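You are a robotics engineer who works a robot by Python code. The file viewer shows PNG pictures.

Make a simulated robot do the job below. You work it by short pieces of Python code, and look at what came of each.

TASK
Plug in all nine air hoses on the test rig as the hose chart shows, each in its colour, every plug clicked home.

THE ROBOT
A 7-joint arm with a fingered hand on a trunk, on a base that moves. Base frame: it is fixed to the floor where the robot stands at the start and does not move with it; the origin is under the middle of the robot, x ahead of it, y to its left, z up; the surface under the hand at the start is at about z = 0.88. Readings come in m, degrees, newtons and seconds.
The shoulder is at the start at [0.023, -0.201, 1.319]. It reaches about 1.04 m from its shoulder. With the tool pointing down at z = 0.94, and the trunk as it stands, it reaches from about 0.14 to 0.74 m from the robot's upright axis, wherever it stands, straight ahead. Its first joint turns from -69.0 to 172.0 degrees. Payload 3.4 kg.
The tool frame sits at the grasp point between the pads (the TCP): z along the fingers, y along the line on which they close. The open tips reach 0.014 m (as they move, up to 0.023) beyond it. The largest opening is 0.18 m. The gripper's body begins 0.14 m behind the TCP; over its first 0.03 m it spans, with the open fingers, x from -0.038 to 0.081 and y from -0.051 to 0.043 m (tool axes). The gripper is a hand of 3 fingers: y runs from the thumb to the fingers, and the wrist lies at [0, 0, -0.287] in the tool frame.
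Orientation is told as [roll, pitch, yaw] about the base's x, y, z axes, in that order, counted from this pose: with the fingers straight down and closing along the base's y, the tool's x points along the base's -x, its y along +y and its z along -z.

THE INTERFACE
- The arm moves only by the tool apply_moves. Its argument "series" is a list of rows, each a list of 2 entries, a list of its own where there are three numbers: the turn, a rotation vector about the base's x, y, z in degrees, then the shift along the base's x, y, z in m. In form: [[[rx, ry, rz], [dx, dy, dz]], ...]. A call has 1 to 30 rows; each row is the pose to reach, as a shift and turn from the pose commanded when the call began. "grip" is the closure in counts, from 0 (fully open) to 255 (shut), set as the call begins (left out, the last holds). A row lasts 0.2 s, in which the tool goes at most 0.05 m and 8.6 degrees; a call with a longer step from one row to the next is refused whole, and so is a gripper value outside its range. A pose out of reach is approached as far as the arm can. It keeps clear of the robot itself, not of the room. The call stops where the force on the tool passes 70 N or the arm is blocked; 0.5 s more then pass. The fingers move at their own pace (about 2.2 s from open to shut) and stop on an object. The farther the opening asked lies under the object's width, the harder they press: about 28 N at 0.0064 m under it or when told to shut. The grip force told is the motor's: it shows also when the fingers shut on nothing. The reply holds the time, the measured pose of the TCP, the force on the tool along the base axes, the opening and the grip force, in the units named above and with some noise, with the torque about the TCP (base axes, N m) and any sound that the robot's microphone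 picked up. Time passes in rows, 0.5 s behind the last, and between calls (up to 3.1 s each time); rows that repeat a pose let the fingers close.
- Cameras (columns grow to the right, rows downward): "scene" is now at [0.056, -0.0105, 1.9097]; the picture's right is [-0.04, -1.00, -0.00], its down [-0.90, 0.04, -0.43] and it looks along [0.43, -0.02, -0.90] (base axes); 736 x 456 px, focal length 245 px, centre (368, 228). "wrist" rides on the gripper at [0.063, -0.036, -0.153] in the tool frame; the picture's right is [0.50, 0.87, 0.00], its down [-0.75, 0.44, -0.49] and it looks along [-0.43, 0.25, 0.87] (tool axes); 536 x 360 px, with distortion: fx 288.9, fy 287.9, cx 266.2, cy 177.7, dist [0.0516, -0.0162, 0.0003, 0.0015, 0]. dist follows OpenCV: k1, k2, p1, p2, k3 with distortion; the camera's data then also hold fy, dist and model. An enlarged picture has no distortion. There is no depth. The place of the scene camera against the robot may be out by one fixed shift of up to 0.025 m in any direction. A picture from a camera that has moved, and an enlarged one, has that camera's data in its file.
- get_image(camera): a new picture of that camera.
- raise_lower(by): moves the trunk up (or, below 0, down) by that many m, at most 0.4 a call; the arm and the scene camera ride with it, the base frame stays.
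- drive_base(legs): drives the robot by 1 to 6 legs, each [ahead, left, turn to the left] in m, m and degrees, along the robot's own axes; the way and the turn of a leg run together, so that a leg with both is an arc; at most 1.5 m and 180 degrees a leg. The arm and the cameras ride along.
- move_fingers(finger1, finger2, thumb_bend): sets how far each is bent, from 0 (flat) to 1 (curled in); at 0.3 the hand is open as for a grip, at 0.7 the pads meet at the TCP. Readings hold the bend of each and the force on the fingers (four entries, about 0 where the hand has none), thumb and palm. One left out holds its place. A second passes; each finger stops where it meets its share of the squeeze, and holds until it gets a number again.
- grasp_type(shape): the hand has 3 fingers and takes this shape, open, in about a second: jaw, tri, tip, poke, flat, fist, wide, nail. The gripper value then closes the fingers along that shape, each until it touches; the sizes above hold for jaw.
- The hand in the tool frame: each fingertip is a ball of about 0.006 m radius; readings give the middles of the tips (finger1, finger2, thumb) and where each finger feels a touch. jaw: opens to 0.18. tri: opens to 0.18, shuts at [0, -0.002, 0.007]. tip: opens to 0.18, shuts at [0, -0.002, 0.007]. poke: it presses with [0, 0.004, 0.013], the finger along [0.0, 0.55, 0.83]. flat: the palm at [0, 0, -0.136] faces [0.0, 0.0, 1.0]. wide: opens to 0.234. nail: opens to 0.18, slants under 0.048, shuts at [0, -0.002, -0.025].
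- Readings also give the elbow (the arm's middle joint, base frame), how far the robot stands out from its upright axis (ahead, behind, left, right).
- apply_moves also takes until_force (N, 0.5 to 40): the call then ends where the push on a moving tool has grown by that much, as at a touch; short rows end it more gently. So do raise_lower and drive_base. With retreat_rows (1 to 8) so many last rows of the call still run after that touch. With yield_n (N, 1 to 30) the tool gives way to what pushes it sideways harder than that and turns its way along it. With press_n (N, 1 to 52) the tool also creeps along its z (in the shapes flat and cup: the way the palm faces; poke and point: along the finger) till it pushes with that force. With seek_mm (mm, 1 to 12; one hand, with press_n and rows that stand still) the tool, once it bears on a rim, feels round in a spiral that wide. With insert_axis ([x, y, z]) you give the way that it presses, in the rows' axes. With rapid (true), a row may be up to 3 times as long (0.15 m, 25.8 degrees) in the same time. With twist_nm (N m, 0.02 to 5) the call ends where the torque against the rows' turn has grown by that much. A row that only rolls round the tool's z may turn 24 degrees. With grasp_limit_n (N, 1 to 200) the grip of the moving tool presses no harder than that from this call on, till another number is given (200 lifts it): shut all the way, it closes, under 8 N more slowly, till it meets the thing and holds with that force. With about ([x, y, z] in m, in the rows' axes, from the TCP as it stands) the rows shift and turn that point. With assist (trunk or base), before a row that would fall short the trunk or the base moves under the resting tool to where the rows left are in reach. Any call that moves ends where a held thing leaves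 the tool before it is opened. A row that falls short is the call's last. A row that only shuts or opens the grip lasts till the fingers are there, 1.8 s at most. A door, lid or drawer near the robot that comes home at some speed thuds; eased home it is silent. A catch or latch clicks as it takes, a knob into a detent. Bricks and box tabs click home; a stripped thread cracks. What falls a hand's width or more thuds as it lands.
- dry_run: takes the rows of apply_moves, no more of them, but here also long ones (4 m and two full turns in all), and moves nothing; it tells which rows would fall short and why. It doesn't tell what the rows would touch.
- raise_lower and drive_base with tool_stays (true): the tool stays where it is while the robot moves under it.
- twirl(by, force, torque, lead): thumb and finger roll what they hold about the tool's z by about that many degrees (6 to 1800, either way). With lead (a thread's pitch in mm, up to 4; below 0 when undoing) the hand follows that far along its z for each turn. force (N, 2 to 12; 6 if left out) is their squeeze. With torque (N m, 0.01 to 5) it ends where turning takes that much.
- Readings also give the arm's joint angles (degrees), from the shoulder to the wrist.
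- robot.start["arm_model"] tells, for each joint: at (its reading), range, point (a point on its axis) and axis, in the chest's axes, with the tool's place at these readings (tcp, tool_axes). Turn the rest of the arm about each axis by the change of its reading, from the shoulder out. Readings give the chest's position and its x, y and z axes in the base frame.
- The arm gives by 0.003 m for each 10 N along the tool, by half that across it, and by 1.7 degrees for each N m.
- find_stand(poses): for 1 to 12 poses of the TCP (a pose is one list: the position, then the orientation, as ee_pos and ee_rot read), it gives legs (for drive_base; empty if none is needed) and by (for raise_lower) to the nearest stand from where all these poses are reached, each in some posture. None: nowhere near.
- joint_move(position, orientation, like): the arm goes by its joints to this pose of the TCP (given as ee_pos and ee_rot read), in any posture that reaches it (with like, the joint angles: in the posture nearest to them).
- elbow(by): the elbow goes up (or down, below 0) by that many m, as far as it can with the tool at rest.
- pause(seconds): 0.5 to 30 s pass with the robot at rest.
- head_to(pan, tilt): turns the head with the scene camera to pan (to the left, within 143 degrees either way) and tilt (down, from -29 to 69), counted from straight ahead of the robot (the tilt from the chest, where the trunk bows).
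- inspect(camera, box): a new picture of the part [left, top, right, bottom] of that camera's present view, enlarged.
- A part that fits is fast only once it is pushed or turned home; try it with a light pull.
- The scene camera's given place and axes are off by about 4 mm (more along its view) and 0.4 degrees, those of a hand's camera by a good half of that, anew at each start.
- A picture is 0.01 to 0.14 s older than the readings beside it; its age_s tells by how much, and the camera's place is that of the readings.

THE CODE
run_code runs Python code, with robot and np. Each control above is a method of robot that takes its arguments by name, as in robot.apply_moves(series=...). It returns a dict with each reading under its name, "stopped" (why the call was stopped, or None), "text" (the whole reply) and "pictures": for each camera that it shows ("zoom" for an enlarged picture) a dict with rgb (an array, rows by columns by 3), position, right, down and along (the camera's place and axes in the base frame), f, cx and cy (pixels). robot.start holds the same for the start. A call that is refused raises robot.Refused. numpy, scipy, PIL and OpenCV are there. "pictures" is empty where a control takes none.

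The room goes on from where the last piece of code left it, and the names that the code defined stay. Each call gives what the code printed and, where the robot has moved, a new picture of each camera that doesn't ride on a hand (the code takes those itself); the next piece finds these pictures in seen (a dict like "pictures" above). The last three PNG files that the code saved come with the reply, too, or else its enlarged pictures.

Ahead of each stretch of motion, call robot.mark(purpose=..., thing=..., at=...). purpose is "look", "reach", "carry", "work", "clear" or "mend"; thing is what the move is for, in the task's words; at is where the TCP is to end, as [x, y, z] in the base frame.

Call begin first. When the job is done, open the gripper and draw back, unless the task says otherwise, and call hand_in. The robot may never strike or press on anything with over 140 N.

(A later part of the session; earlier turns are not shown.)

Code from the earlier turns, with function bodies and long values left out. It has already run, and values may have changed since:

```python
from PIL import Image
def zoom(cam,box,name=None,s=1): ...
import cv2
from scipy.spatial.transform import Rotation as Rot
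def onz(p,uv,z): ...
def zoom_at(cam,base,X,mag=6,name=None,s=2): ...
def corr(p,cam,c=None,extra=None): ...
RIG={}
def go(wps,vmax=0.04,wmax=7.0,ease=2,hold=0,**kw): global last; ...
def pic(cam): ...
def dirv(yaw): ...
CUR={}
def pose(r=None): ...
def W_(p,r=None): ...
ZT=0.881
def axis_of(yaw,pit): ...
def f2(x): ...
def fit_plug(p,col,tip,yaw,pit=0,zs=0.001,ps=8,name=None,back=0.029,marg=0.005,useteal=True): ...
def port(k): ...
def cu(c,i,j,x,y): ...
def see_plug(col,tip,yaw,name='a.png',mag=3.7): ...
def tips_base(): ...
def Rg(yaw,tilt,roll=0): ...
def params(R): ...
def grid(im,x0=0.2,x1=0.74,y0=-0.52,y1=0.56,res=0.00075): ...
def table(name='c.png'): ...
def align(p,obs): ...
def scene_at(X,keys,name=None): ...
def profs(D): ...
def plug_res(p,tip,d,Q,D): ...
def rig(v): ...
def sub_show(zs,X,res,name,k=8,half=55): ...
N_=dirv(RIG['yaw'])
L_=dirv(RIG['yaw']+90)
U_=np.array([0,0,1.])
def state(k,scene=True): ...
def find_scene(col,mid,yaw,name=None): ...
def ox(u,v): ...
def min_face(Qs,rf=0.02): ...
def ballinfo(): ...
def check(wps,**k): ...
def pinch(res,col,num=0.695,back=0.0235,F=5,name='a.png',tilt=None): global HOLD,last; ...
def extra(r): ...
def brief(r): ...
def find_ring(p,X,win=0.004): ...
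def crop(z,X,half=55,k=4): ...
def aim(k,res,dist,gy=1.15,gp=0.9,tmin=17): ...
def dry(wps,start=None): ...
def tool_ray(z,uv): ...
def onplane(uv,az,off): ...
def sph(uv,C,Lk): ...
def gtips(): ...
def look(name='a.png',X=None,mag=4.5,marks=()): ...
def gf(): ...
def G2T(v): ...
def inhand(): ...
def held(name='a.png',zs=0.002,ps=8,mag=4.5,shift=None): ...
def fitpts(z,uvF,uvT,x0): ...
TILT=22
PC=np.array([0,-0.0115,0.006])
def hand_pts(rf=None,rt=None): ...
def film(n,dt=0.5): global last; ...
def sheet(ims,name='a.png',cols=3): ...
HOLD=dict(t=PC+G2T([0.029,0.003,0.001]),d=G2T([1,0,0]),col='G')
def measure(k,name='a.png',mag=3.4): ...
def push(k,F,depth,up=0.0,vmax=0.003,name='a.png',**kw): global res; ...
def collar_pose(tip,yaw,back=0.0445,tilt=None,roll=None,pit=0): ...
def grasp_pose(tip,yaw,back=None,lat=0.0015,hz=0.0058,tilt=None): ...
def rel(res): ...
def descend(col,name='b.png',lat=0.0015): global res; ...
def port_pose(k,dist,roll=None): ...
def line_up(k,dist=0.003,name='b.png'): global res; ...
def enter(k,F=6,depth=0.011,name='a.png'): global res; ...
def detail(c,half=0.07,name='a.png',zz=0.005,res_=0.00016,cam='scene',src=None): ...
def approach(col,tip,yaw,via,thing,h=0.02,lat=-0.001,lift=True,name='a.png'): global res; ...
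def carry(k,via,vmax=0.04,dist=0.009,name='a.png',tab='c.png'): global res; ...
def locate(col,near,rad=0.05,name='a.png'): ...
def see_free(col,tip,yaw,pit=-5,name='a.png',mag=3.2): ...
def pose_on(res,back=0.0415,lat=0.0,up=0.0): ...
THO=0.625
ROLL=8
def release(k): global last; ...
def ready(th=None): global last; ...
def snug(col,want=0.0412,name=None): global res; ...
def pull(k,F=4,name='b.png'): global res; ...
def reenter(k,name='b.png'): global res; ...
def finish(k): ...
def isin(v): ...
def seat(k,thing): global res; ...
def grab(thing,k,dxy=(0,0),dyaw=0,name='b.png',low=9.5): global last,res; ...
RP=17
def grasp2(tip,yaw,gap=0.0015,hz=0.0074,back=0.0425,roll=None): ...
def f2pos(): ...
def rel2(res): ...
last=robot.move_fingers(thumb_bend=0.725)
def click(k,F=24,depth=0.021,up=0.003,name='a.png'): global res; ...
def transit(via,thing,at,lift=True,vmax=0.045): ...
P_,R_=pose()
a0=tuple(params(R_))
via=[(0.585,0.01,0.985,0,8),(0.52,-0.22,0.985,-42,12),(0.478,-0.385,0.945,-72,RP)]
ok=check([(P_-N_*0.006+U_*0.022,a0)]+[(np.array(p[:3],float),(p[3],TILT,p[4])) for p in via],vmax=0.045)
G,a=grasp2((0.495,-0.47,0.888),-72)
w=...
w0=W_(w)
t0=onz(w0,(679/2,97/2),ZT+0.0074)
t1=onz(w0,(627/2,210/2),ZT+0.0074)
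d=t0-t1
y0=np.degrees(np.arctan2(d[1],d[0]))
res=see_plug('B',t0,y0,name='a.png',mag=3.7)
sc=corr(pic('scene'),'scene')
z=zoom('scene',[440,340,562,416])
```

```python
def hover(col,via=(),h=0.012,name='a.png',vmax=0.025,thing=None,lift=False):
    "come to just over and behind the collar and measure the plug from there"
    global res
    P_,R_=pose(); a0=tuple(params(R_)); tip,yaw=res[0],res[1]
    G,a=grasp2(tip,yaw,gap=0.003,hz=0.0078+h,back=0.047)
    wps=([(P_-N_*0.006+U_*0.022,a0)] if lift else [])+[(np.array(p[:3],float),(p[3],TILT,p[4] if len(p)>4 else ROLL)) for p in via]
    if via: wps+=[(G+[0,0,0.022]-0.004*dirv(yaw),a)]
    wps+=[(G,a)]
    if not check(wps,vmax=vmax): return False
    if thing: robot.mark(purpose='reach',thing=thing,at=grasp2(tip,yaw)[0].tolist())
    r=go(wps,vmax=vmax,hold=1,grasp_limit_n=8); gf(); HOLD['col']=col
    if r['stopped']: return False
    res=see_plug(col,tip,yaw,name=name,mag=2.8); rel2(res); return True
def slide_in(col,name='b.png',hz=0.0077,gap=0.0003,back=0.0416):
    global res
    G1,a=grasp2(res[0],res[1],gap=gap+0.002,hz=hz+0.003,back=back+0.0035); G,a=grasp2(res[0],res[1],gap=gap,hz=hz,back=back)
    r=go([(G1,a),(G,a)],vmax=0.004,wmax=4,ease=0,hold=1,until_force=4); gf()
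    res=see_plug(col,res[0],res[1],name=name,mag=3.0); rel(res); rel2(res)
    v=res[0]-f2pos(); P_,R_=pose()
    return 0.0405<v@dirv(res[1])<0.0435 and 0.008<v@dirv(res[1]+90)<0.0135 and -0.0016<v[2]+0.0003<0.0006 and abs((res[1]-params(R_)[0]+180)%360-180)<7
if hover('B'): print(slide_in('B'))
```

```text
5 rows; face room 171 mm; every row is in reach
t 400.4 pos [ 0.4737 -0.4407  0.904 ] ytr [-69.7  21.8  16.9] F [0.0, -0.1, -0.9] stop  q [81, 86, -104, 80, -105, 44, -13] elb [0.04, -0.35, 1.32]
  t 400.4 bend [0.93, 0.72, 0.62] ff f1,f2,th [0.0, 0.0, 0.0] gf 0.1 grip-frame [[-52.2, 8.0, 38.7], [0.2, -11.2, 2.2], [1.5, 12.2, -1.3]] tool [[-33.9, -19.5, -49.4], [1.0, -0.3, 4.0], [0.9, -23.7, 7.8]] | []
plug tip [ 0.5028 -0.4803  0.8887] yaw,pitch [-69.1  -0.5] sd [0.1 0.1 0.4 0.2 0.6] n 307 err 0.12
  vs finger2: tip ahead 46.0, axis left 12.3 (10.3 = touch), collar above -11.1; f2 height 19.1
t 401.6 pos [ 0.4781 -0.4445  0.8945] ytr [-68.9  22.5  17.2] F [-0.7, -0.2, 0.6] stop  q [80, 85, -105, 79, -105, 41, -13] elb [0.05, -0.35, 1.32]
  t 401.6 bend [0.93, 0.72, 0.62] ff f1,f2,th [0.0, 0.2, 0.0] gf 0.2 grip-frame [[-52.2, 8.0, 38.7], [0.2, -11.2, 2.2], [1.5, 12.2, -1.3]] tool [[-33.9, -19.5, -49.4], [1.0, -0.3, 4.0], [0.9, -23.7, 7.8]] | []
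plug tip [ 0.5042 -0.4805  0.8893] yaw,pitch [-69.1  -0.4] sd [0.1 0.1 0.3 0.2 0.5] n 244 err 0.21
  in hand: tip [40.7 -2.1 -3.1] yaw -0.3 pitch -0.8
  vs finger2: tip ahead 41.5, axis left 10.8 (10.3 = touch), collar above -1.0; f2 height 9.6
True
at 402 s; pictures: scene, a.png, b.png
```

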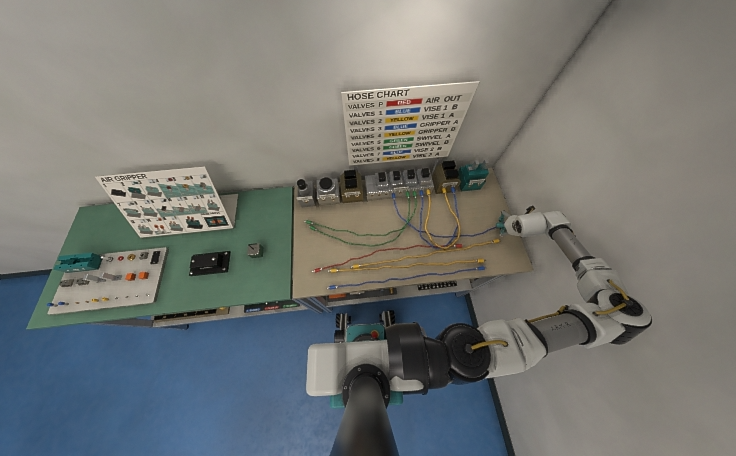

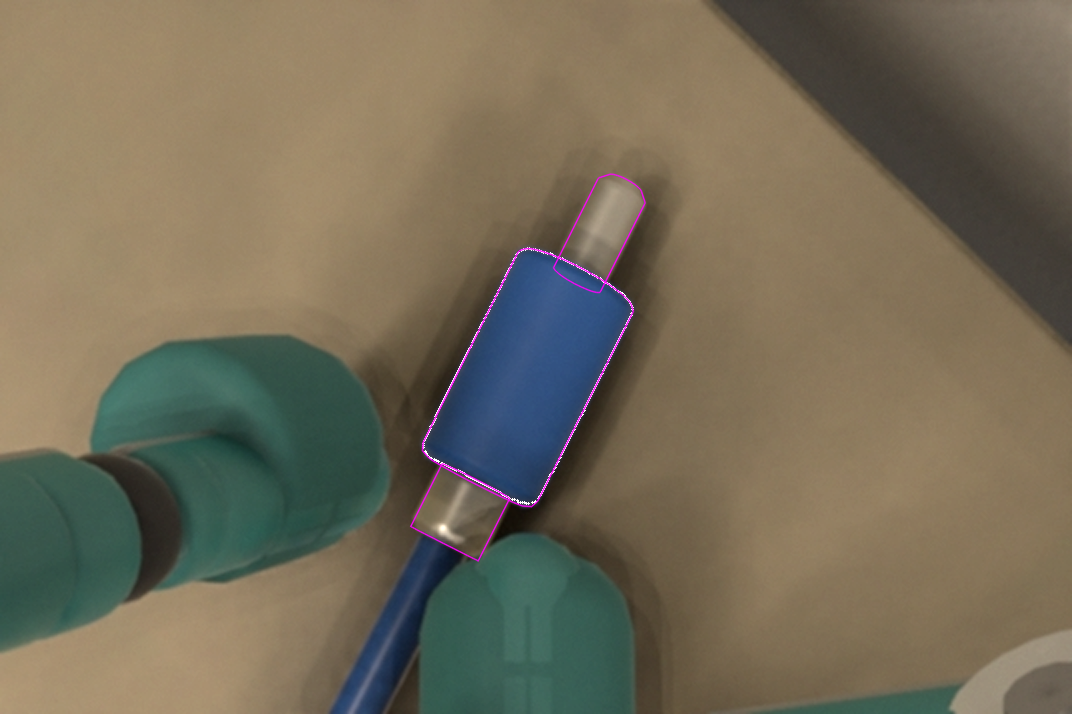

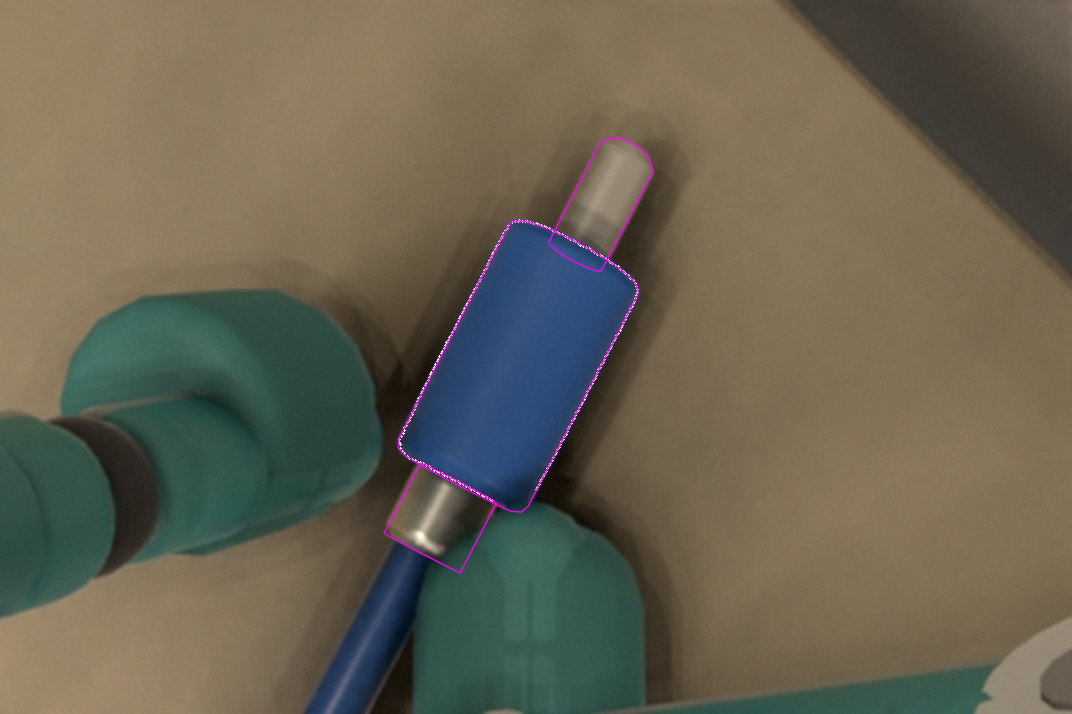

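```python
def height(col,n=2):
    "collar's height against finger 2, from the sleeve's size alone"
    out=[]
    for i in range(n):
        z=W_(zoom_at('wrist',W_(w),res[0]-0.022*dirv(res[1]),4.0))
        t,y,pt=fit_plug(z,col,res[0],res[1],pit=-1,zs=0.004,ps=0.7,name=None,marg=0.006,back=0.025)
        out.append((t-0.025*axis_of(y,pt))[2]-f2pos()[2])
    print('  sleeve centre above finger 2',(np.array(out)*1e3).round(1)); return np.mean(out)
height('B',3)
```

```text
plug tip [ 0.5041 -0.4805  0.8899] yaw,pitch [-69.1  -0.4] sd [0.1 0.1 0.3 0.2 0.5] n 262 err 0.17
plug tip [ 0.5041 -0.4805  0.8899] yaw,pitch [-69.1  -0.4] sd [0.1 0.1 0.3 0.2 0.5] n 263 err 0.17
plug tip [ 0.5041 -0.4805  0.8899] yaw,pitch [-69.1  -0.4] sd [0.1 0.1 0.3 0.2 0.5] n 263 err 0.17
  sleeve centre above finger 2 [-0.5 -0.6 -0.6]
at 402 s; pictures: 859_zoom.png, 860_zoom.png, 861_zoom.png
```

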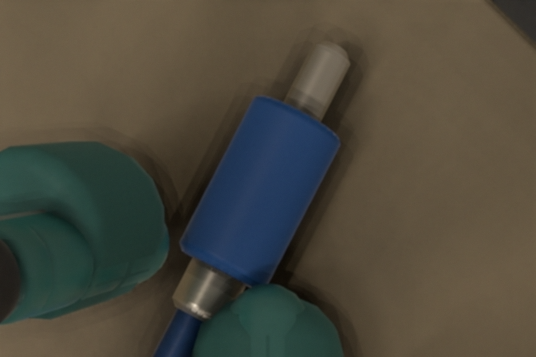

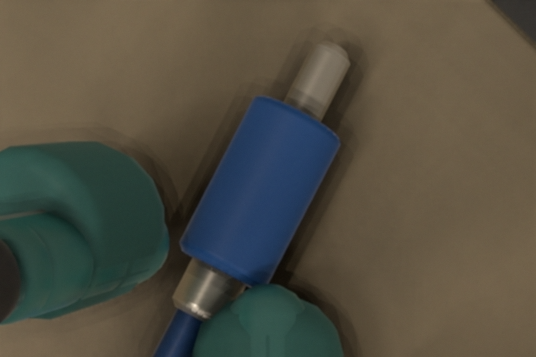

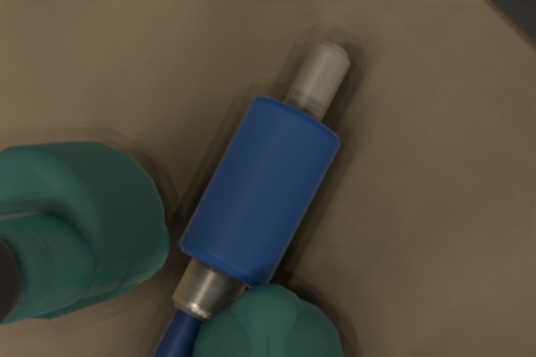

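```python
def grab(thing,k,dxy=(0,0),dyaw=0,name='b.png',dz=0.016):
    global last,res
    last=robot.move_fingers(thumb_bend=0.72); gf()
    P_,R_=pose(); a=params(R_)
    robot.mark(purpose='carry',thing=thing,at=(port(k)-N_*0.05).tolist())
    r=go([(P_+[dxy[0],dxy[1],dz],(a[0]+dyaw,a[1],a[2]-3))],vmax=0.006,ease=1); gf()
    HOLD['t']=PC+G2T([0.042,-0.007,-0.002]); HOLD['d']=G2T(axis_of(-4,0)); res=held(name,mag=3.0)
    t=Rg(0,TILT,0)@(HOLD['t']-PC)*1e3; d=Rg(0,TILT,0)@HOLD['d']
    return last['finger forces'][1]>3 and last['finger forces'][4]>3 and not r['stopped'] and t[0]<43.6 and abs(t[2]+1)<6 and abs(d[1])<0.25
ok=grab('blue plug for GRIPPER A','GA',(0.004,0.003),3); print(ok)
if ok: print(carry('GA',[(0.525,-0.41,0.935,-45,0),(0.565,-0.345,0.945,-10,0)],dist=0.010,vmax=0.03))
```

```text
t 402.8 bend [0.93, 0.72, 0.67] ff f1,f2,th [0.0, 3.4, 3.8] gf 3.5 grip-frame [[-52.2, 8.0, 38.7], [-2.0, -13.8, 1.3], [0.6, 3.9, -2.1]] tool [[-33.9, -19.5, -49.4], [-1.4, 2.3, 4.0], [-0.2, -15.4, 8.2]] | ['touch: [-, [-0.001, -0.0022, 0.0092], [0.0016, -0.0114, 0.009]]']
t 404.1 pos [ 0.4813 -0.4431  0.9108] ytr [-65.9  22.1  14.1] F [0.6, 0.6, 0.3] stop  q [81, 85, -103, 78, -103, 46, -19] elb [0.05, -0.35, 1.32]
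  t 404.1 bend [0.93, 0.72, 0.67] ff f1,f2,th [0.0, 3.8, 3.6] gf 3.5 grip-frame [[-52.2, 8.0, 38.7], [-2.0, -13.8, 1.3], [0.6, 3.9, -2.1]] tool [[-33.9, -19.5, -49.4], [-1.4, 2.3, 4.0], [-0.2, -15.4, 8.2]] | ['touch: [-, [-0.0026, -0.0022, 0.0099], [0.0001, -0.0112, 0.008]]']
plug tip [ 0.4994 -0.4816  0.9044] yaw,pitch [-76.5  -1.3] sd [0.1 0.1 0.5 0.2 1.1] n 192 err 0.07
  in hand: tip [ 40.3 -12.3  -0.9] yaw -10.6 pitch 1.2
True
15 rows; face room 28 mm; every row is in reach
t 407.5 pos [ 0.63   -0.3289  0.9304] ytr [14.4 22.6  8. ] F [-0.1, -0.2, -0.8] stop  q [77, 61, -98, 42, -58, 59, -132] elb [0.19, -0.3, 1.28]
  t 407.5 bend [0.93, 0.71, 0.67] ff f1,f2,th [0.0, 3.6, 3.3] gf 3.5 grip-frame [[-52.2, 8.0, 38.7], [-3.3, -12.3, 1.0], [0.6, 3.9, -2.1]] tool [[-33.9, -19.5, -49.4], [-2.7, 0.8, 3.8], [-0.2, -15.4, 8.2]] | ['touch: [-, [-0.0017, -0.002, 0.0096], [-0.0016, -0.0109, 0.0088]]']
  rings ['GA', 'GB'] camera shift [0.7 0.1 0.5] res [-0.4 -0.4  1.   1. ]
plug tip [ 0.672  -0.3222  0.926 ] yaw,pitch [-2.3  4.5] sd [0.1 0.1 0.5 0.2 1.1] n 170 err 0.17
  in hand: tip [ 39.3 -16.1   0.7] yaw -16.0 pitch 6.2
  => to port (fwd,left,up) [11.9  4.2  0.2] yaw err -5.9 pitch 4.5
True
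at 408 s; pictures: scene, b.png, c.png, a.png
```

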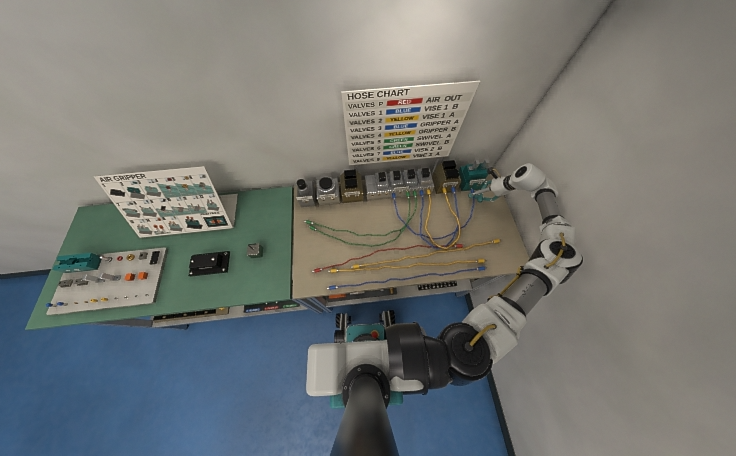

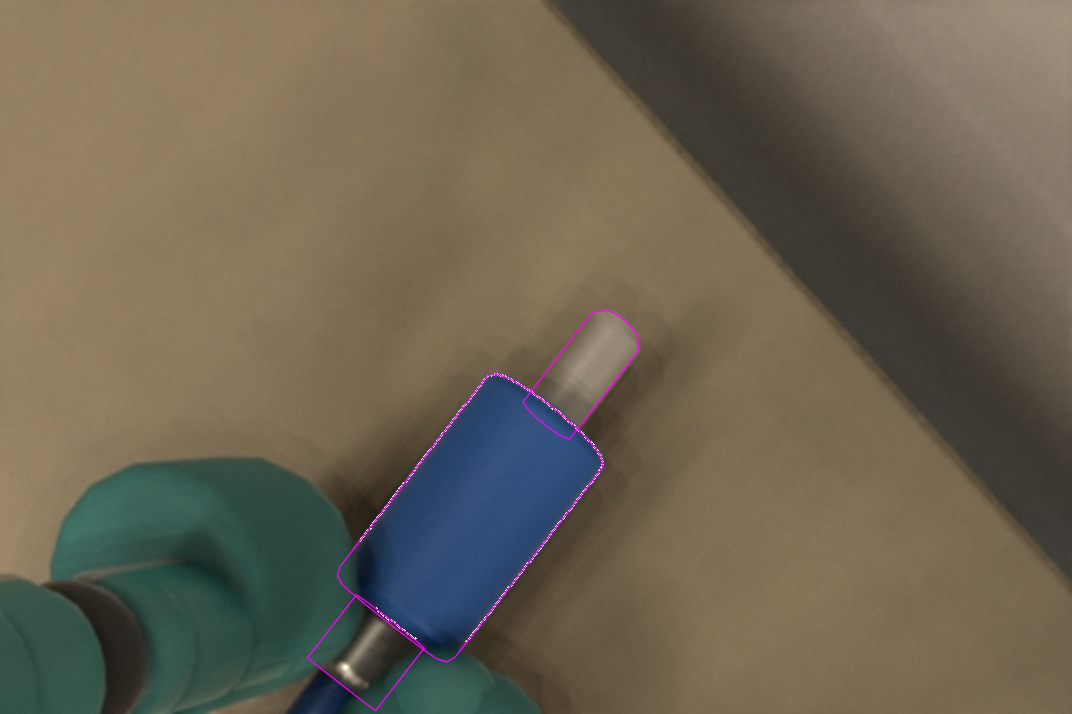

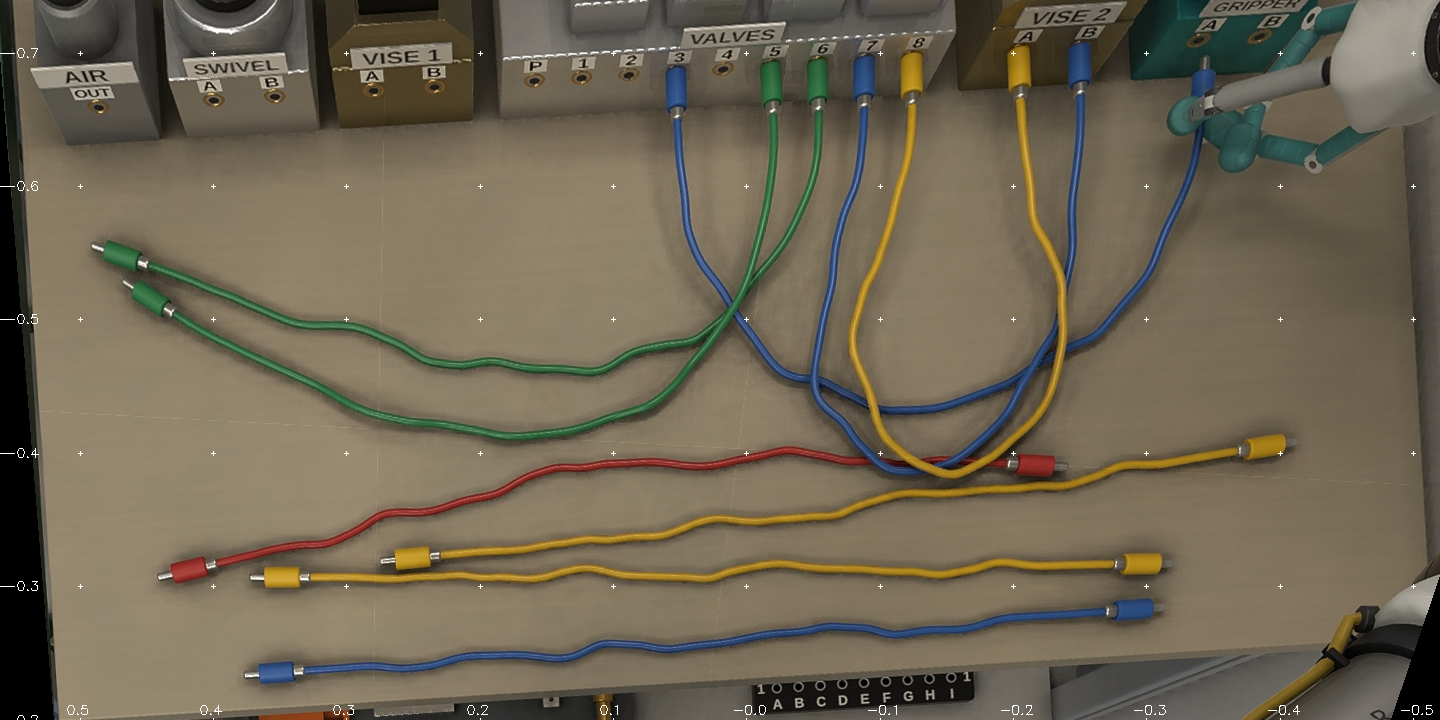

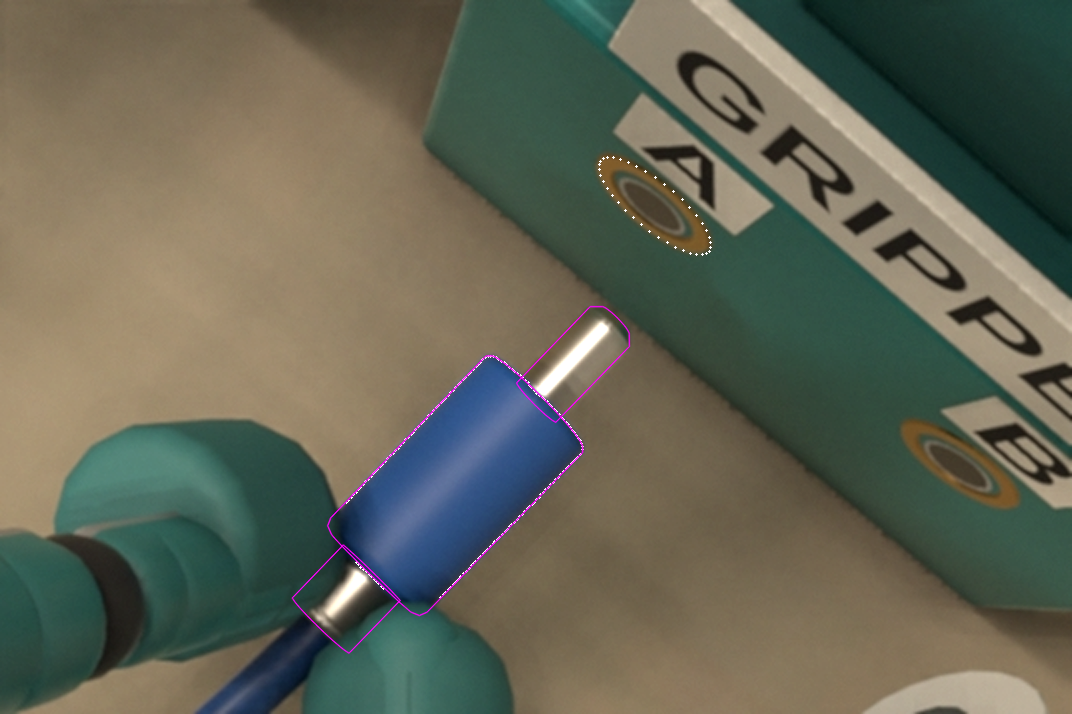

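```python
def line_up(k,dist=0.003,name='b.png',**kw):
    global res
    Pp,ap=port_pose(k,dist); r=go([(Pp,ap)],vmax=0.005,wmax=3,ease=1,hold=1,**kw); gf()
    res=measure(k,name,mag=2.8); return rig(port(k)-res[0])
k='GA'
robot.mark(purpose='work',thing='blue plug into GRIPPER A',at=(port_pose(k,-0.012)[0]).tolist())
v=line_up(k,0.0035,name='a.png',grasp_limit_n=18)
```

```text
t 409.6 pos [ 0.6402 -0.3262  0.9358] ytr [19.7 17.6  8.1] F [0.0, -0.1, 0.3] stop  q [78, 52, -99, 28, -58, 69, -140] elb [0.24, -0.26, 1.28]
  t 409.6 bend [0.93, 0.72, 0.67] ff f1,f2,th [0.0, 5.2, 4.7] gf 4.6 grip-frame [[-52.2, 8.0, 38.7], [0.1, -13.0, 2.2], [0.2, 4.9, -1.9]] tool [[-33.9, -19.5, -49.4], [0.9, 1.5, 4.0], [-0.5, -16.4, 7.9]] | ['touch: [-, [0.001, -0.0034, 0.0118], [-0.0008, -0.0117, 0.0086]]']
  rings ['GA', 'GB'] camera shift [-0.2 -0.9  0.1] res [-0.1 -0.1  0.2  0.3]
plug tip [ 0.6799 -0.3063  0.9345] yaw,pitch [15.8 10.1] sd [0.1 0.1 0.8 0.2 1.4] n 189 err 0.11
  in hand: tip [42.4 -5.6  6.7] yaw -2.4 pitch 15.0
  => to port (fwd,left,up) [  2.9 -11.1  -8.3] yaw err 12.3 pitch 10.1
at 410 s; pictures: scene, a.png
```

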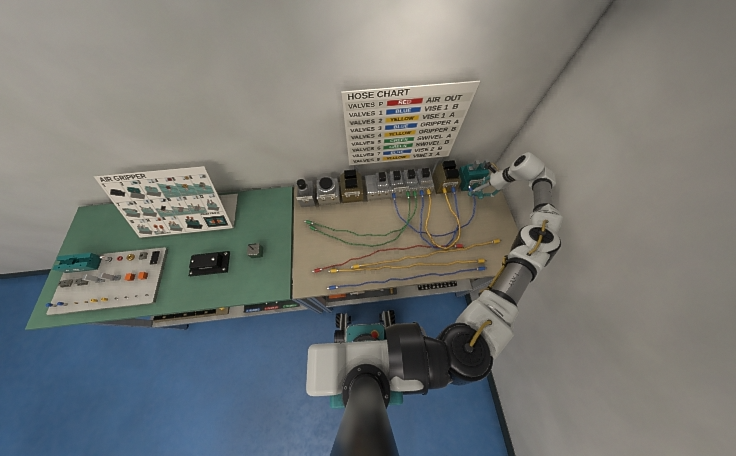

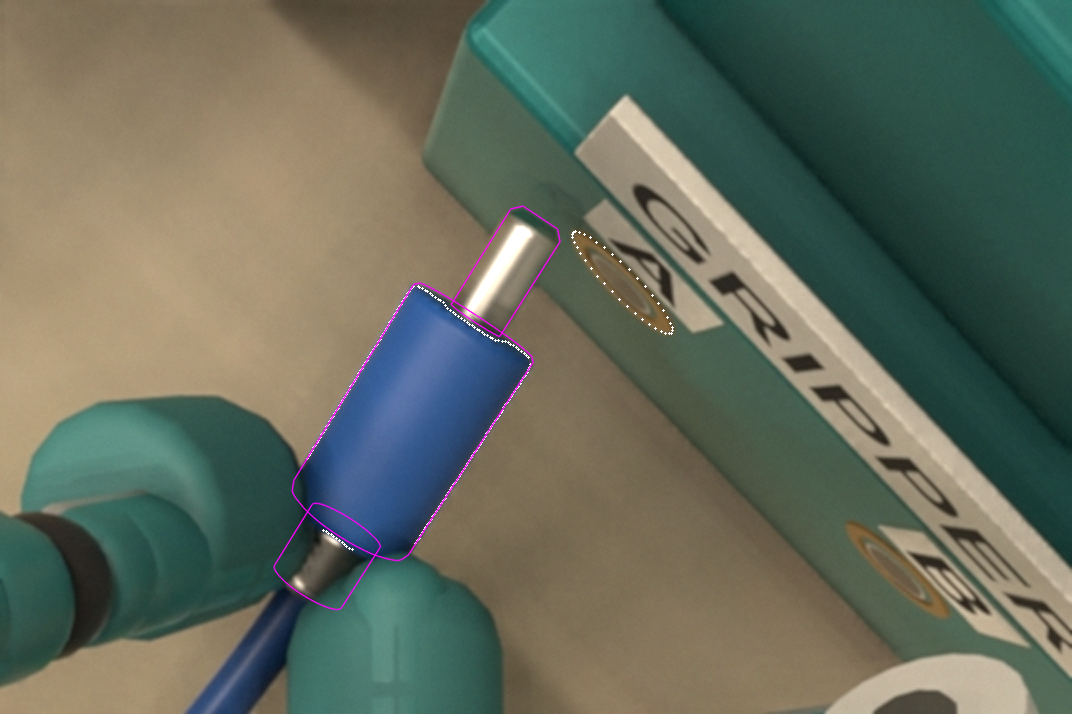

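```python
Pp,ap=port_pose(k,0.004); print(Pp,ap)
if check([(Pp,ap)],vmax=0.005,wmax=3,ease=1): v=line_up(k,0.004,name='a.png')
```

```text
[ 0.63653081 -0.32783352  0.93181859] (np.float64(5.908141425538448), 12.0, 8)
6 rows; face room 11 mm; every row is in reach
t 411.4 pos [ 0.6384 -0.3285  0.9317] ytr [ 5.8 11.9  8. ] F [-1.1, -0.3, -1.1] stop  q [80, 51, -102, 28, -62, 69, -123] elb [0.25, -0.25, 1.28]
  t 411.4 bend [0.93, 0.72, 0.67] ff f1,f2,th [0.0, 5.4, 4.9] gf 5.2 grip-frame [[-52.2, 8.0, 38.7], [0.1, -13.0, 2.2], [0.2, 4.9, -1.9]] tool [[-33.9, -19.5, -49.4], [0.9, 1.5, 4.0], [-0.5, -16.4, 7.9]] | ['touch: [-, [0.0, -0.003, 0.0108], [-0.001, -0.012, 0.0093]]']
  rings ['GB'] camera shift [-1.2 -0.  -0. ] res [-0.   0.1]
plug tip [ 0.6804 -0.316   0.9274] yaw,pitch [4.7 6.3] sd [0.1 0.1 0.8 0.2 1.5] n 192 err 0.08
  in hand: tip [42.3 -4.   8. ] yaw -0.1 pitch 16.5
  => to port (fwd,left,up) [ 3.  -1.5 -1.2] yaw err 1.2 pitch 6.3
at 411 s; pictures: scene, a.png
```

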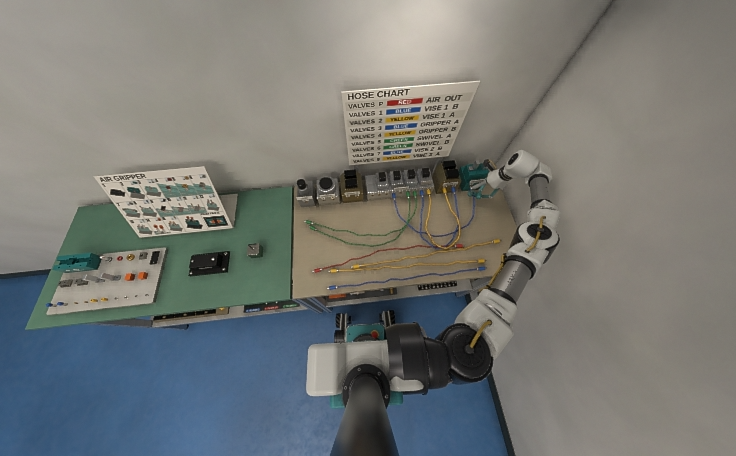

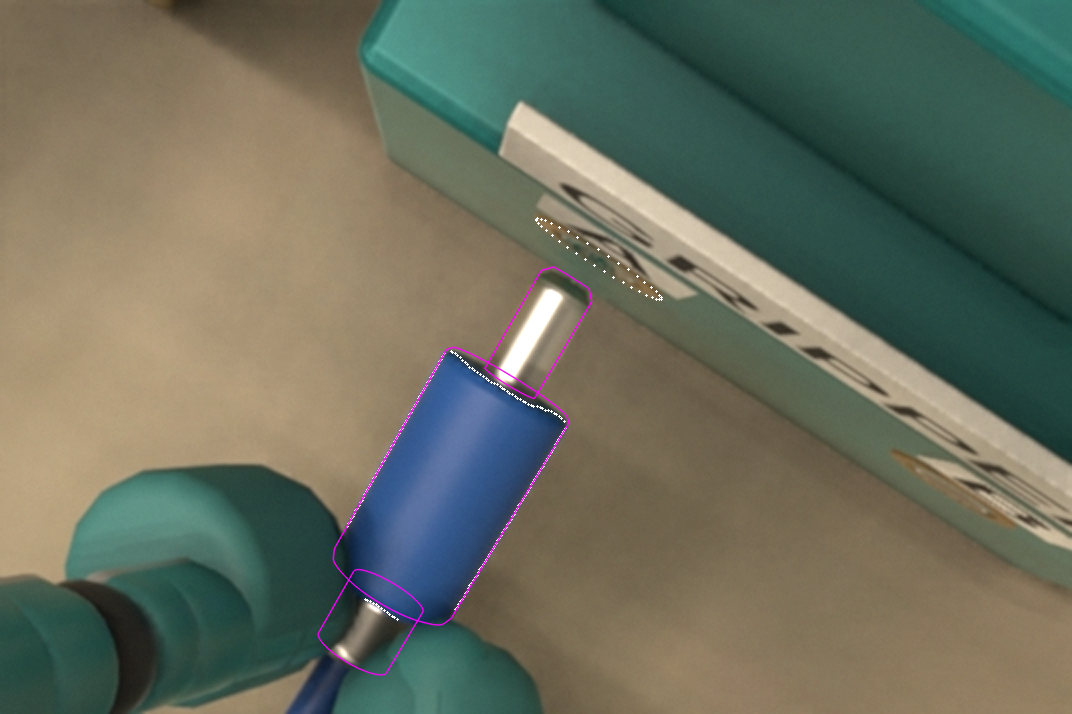

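```python
def enter(k,F=4,depth=0.007,name='a.png'):
    global res
    P_,R_=pose(); a=tuple(params(R_)); v=rig(port(k)-res[0]); c=P_+L_*v[1]+U_*v[2]; wps=[]
    if v[0]>0.002: wps.append((c+N_*(v[0]-0.001),a))
    wps.append((c+N_*(v[0]+depth)+(U_*np.radians(res[2])+L_*np.radians(res[1]-RIG['yaw']))*depth+U_*0.0005,a))
    r=go(wps,vmax=0.003,ease=0,until_force=F,grasp_limit_n=None) if False else go(wps,vmax=0.003,ease=0,until_force=F); gf(); res=measure(k,name,mag=2.8); return rig(port(k)-res[0])
v=enter(k,depth=0.006); print(isin(v))
```

```text
t 412.9 pos [ 0.6461 -0.329   0.9312] ytr [ 5.7 11.9  8.2] F [-3.3, 0.2, -1.5] stop  q [80, 49, -102, 24, -61, 70, -125] elb [0.26, -0.24, 1.28]
  t 412.9 bend [0.93, 0.72, 0.67] ff f1,f2,th [0.1, 2.0, 4.6] gf 3.2 grip-frame [[-52.2, 8.0, 38.7], [-0.7, -13.2, 1.4], [-0.3, 3.7, -1.7]] tool [[-33.9, -19.5, -49.4], [-0.1, 1.7, 4.5], [-0.9, -15.2, 7.5]] | ['touch: [-, [-0.0001, -0.0014, 0.0103], [0.0013, -0.0115, 0.0095]]']
plug tip [ 0.687  -0.3169  0.9261] yaw,pitch [5.5 5.1] sd [0.1 0.1 0.8 0.2 1.5] n 190 err 0.1
  in hand: tip [41.3 -4.3  7. ] yaw 0.6 pitch 15.1
  => to port (fwd,left,up) [-3.5 -0.2  0.1] yaw err 2.0 pitch 5.1
False
at 413 s; pictures: scene, a.png
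```

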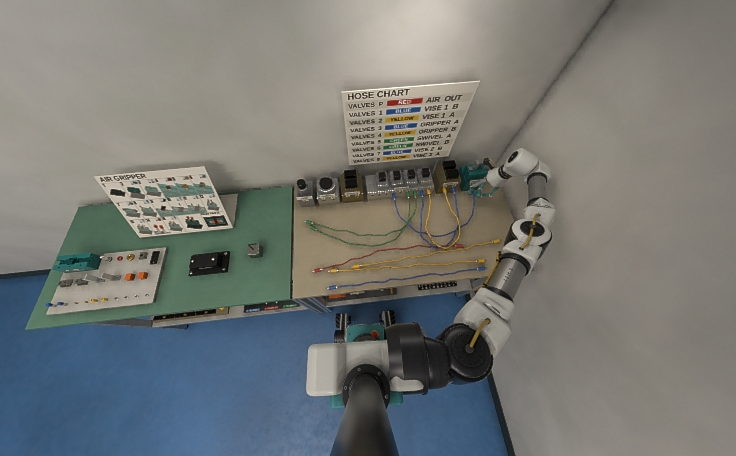

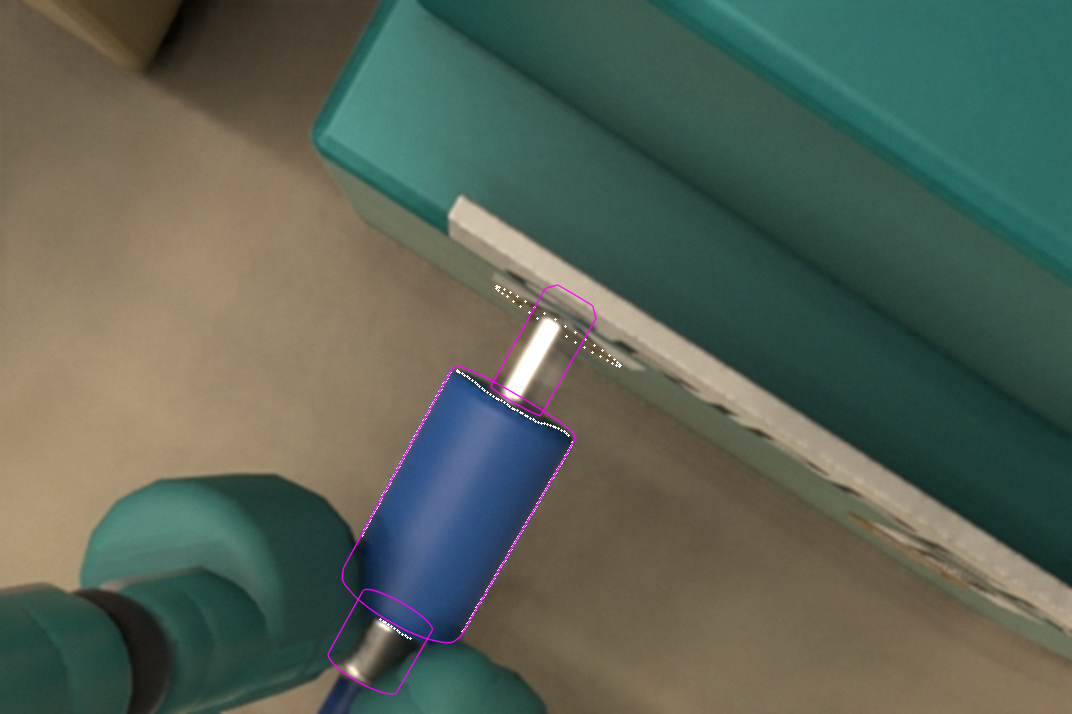

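```python
def straighten(k,tilt=None,yaw=None,more=0.0015,name='a.png',lat=0.0005,**kw):
    "collar onto the port's axis, a little deeper"
    global res
    P_,R_=pose(); a0=params(R_); a=(a0[0] if yaw is None else yaw,a0[1] if tilt is None else tilt,ROLL)
    c=HOLD['t']-0.0415*HOLD['d']; dep=-rig(port(k)-res[0])[0]
    T=port(k)-CUR['shift']-N_*(0.0415-dep-more)+L_*lat
    print('  collar moves',(rig(T-(P_+R_@c))*1e3).round(1))
    r=go([(T-Rg(*a)@c,a)],vmax=0.002,wmax=3,ease=0,**kw); gf()
    P_,R_=pose(); HOLD['t']=R_.T@(port(k)-CUR['shift']+N_*(dep+more)-P_); HOLD['d']=R_.T@N_; res=measure(k,name,mag=2.8); return rig(port(k)-res[0])
v=straighten(k,tilt=20,more=0.002,grasp_limit_n=200)
```

```text
collar moves [1.8 1.8 3.8]
t 414.1 pos [ 0.6445 -0.3271  0.9356] ytr [ 5.7 19.9  7.6] F [-2.0, -0.2, -0.3] stop  q [81, 59, -103, 42, -60, 58, -120] elb [0.21, -0.28, 1.29]
  t 414.1 bend [0.93, 0.72, 0.67] ff f1,f2,th [0.0, 4.6, 4.8] gf 4.5 grip-frame [[-52.2, 8.0, 38.7], [-1.1, -11.1, 0.6], [0.4, 4.7, -2.1]] tool [[-33.9, -19.5, -49.4], [-0.8, -0.4, 5.0], [-0.4, -16.2, 8.1]] | ['touch: [-, [-0.0013, -0.0037, 0.0124], [0.0, -0.0132, 0.0093]]']
  rings ['GB'] camera shift [-0.3 -0.8  0. ] res [0.  0.1]
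plug tip [ 0.6872 -0.3173  0.9259] yaw,pitch [-0.3  0.3] sd [0.1 0.1 0.6 0.2 1.1] n 176 err 0.13
  in hand: tip [41.9 -6.7 -3.3] yaw -5.9 pitch 3.2
  => to port (fwd,left,up) [-3.6  0.3  0.3] yaw err -3.8 pitch 0.3
at 414 s; pictures: scene, a.png
```

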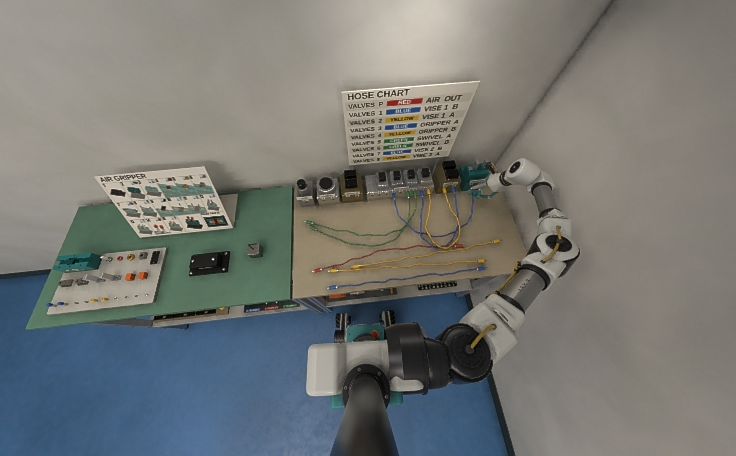

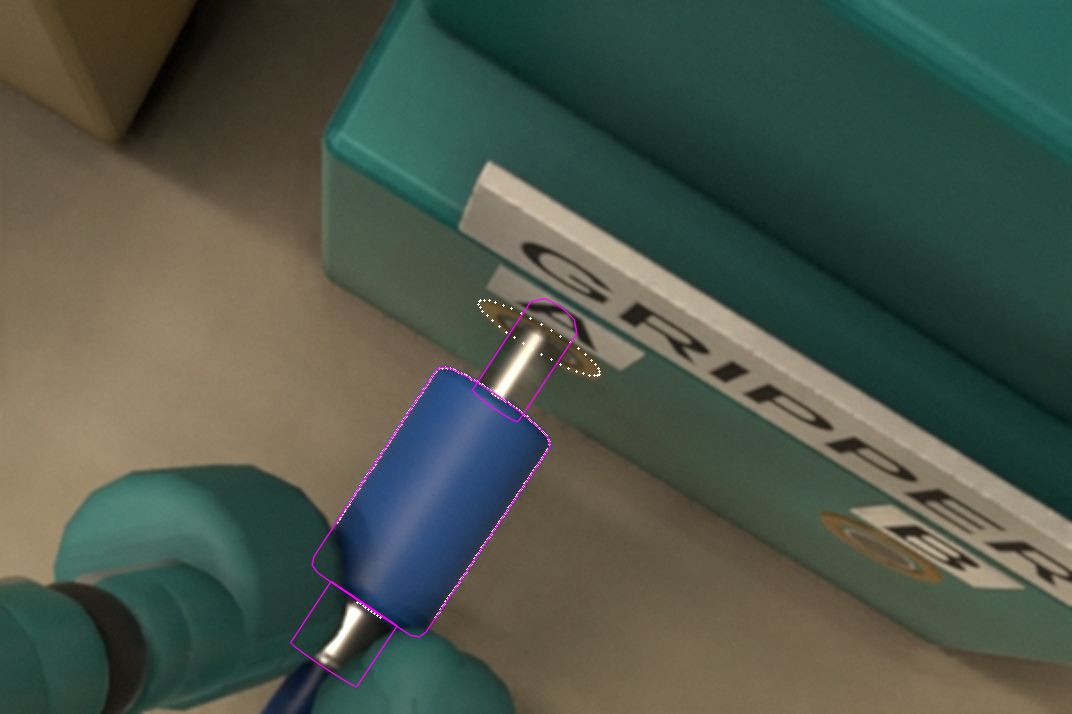

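```python
P_,R_=pose(); a=tuple(params(R_))
r=go([(P_+N_*0.008-U_*0.0015-L_*0.0008,a)],vmax=0.002,ease=0,until_force=5); gf(); res=measure(k,'a.png',mag=2.8)
```

```text
t 415.5 pos [ 0.6464 -0.3245  0.9344] ytr [ 5.8 20.   7.8] F [-1.0, 0.6, 0.6] stop stopped in row 4: the force on the tool changed by as much a q [80, 58, -102, 41, -60, 58, -121] elb [0.21, -0.28, 1.29]
  t 415.5 bend [0.93, 0.73, 0.67] ff f1,f2,th [0.1, 1.2, 1.7] gf 1.5 grip-frame [[-52.2, 8.0, 38.7], [2.3, -8.1, 4.3], [0.1, 1.5, -2.7]] tool [[-33.9, -19.5, -49.4], [3.7, -3.4, 2.9], [-0.9, -13.0, 8.6]] | ['touch: [-, [0.0021, -0.0065, 0.0091], [0.0026, -0.01, 0.0096]]']
  rings ['GB'] camera shift [-0.4 -2.4  0.1] res [0.2 0.1]
plug tip [ 0.688  -0.3174  0.9258] yaw,pitch [1.1 7.6] sd [0.2 0.1 0.8 0.2 1.7] n 149 err 0.18
  in hand: tip [40.6 -7.5 -2.3] yaw -3.7 pitch 10.1
  => to port (fwd,left,up) [-4.4  0.4  0.4] yaw err -2.5 pitch 7.6
at 416 s; pictures: scene, a.png
```

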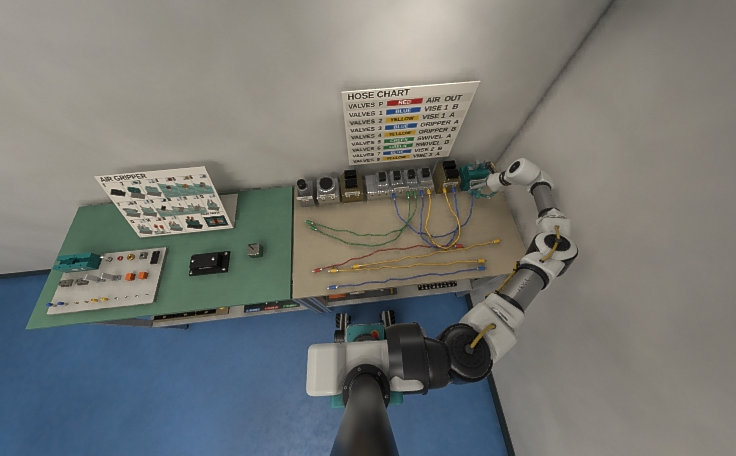

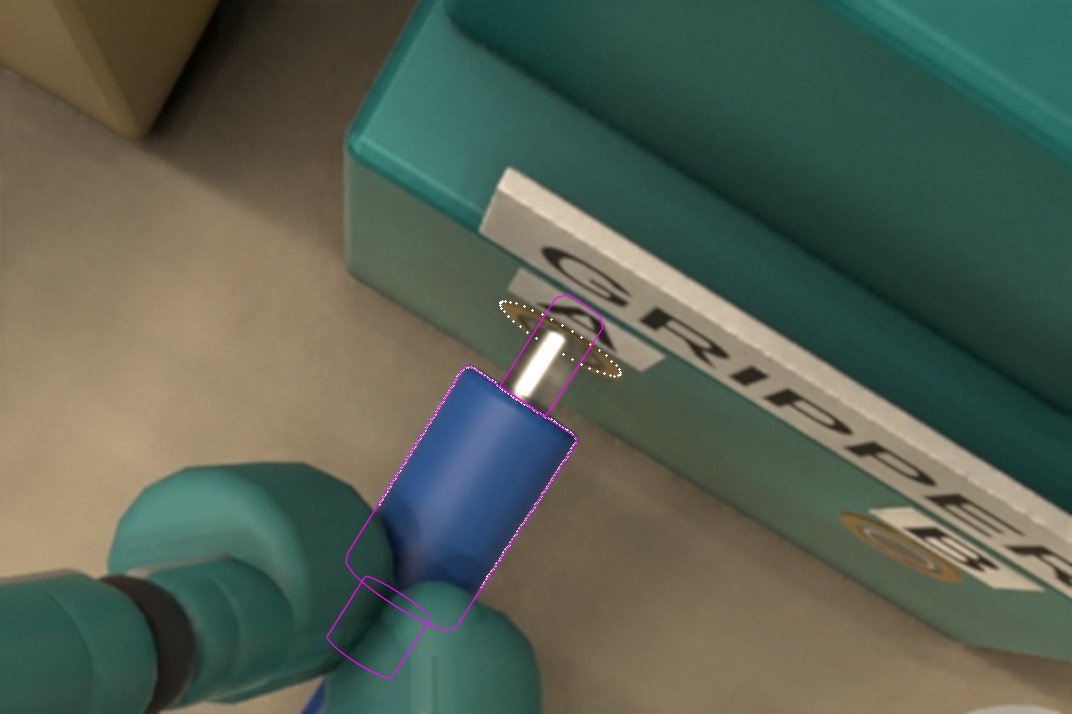

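```python
robot.mark(purpose='mend',thing='blue plug in GRIPPER A',at=(pose()[0]-U_*0.009).tolist())
last=robot.move_fingers(thumb_bend=THO); gf(); res=measure(k,'a.png',mag=2.8)
```

```text
t 416.6 bend [0.93, 0.72, 0.62] ff f1,f2,th [0.0, 0.1, 0.0] gf 0.1 grip-frame [[-52.2, 8.0, 38.7], [-1.9, -10.9, 1.5], [0.8, 13.8, -0.6]] tool [[-33.9, -19.5, -49.4], [-1.2, -0.6, 3.9], [0.5, -25.3, 6.9]] | []
  rings ['GB'] camera shift [-0.4 -1.4  0. ] res [0.1 0.1]
plug tip [ 0.688  -0.3174  0.9252] yaw,pitch [1.  6.9] sd [0.1 0.1 0.7 0.2 1. ] n 211 err 0.19
  in hand: tip [40.6 -6.4 -2.3] yaw -3.6 pitch 9.4
  => to port (fwd,left,up) [-4.4  0.4  1. ] yaw err -2.5 pitch 6.9
at 417 s; pictures: scene, a.png
```

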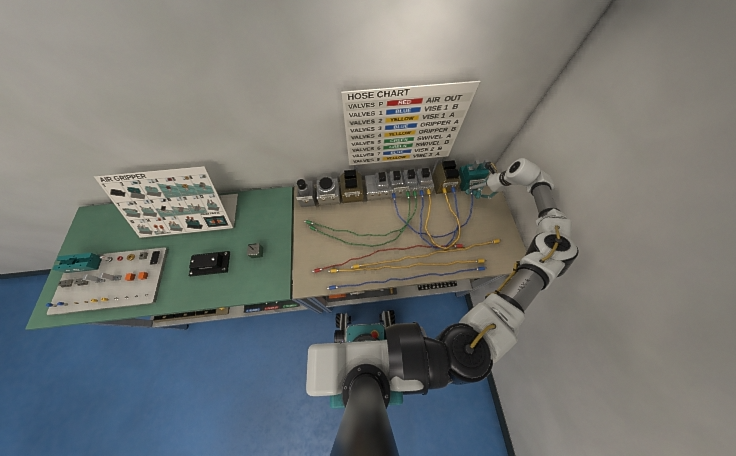

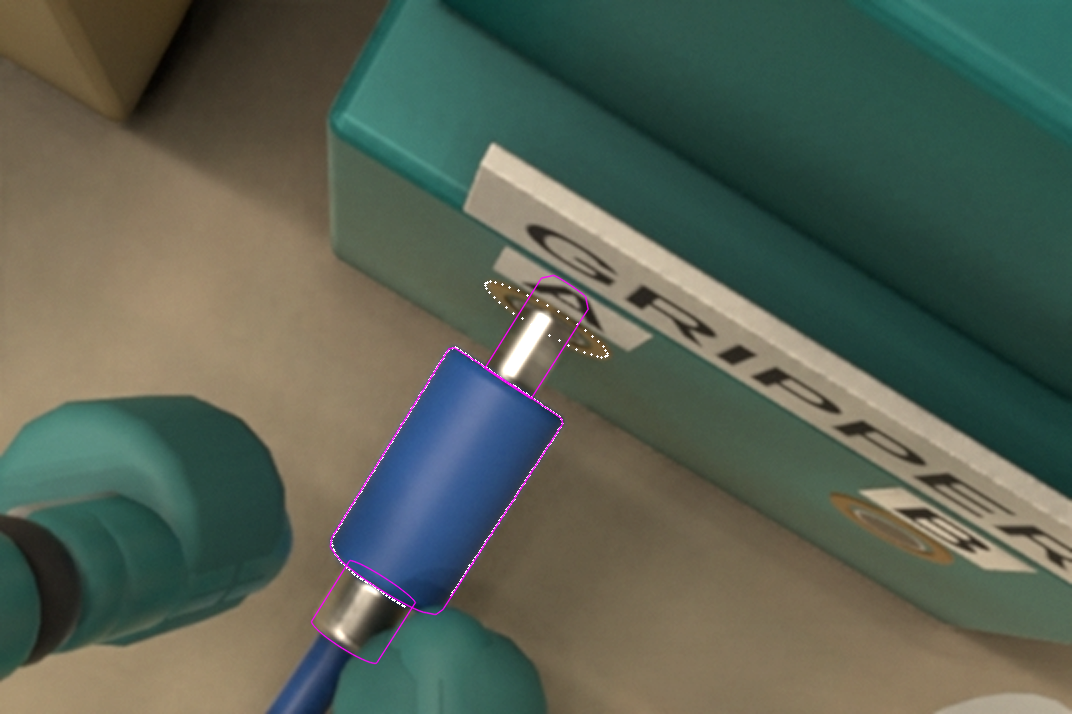

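```python
def collar():
    c=Rg(0,TILT,0)@(HOLD['t']-0.0415*HOLD['d']-PC); print('  collar in the grip frame',(c*1e3).round(1)); return c
c=collar(); P_,R_=pose(); a=tuple(params(R_)); D=c-np.array([0.0003,-0.0025,0.0003])
mid=D*[1,1,0.4]+[-0.002,-0.002,0]; low=D+[-0.001,-0.0012,0.0005]
r=go([(P_+R_@G2T(mid),a),(P_+R_@G2T(low),a),(P_+R_@G2T(D),a)],vmax=0.003,ease=0,hold=1,grasp_limit_n=15); gf()
P2,R2=pose(); HOLD['t']=R2.T@(res[0]-CUR['shift']-P2); HOLD['d']=R2.T@axis_of(res[1],res[2]); res=measure(k,'a.png',mag=2.8); collar()
```

```text
collar in the grip frame [-0.3 -3.8 -9.1]
t 417.9 pos [ 0.646  -0.3287  0.9248] ytr [ 5.6 20.   7.7] F [0.5, 0.1, -1.3] stop  q [79, 58, -102, 40, -59, 57, -122] elb [0.21, -0.28, 1.28]
  t 417.9 bend [0.93, 0.72, 0.62] ff f1,f2,th [0.0, 0.1, 0.1] gf 0.1 grip-frame [[-52.2, 8.0, 38.7], [-1.9, -10.9, 1.5], [0.8, 13.8, -0.6]] tool [[-33.9, -19.5, -49.4], [-1.2, -0.6, 3.9], [0.5, -25.3, 6.9]] | []
  rings ['GB'] camera shift [-1.1 -1.1  0. ] res [0.  0.1]
plug tip [ 0.6879 -0.3174  0.9267] yaw,pitch [1.  8.6] sd [0.1 0.1 0.3 0.2 0.6] n 241 err 0.22
  in hand: tip [41.6 -3.1  7.8] yaw -3.5 pitch 11.1
  => to port (fwd,left,up) [-4.4  0.4 -0.5] yaw err -2.6 pitch 8.6
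  collar in the grip frame [ 1.  -0.7 -0.2]
at 418 s; pictures: scene, a.png
```

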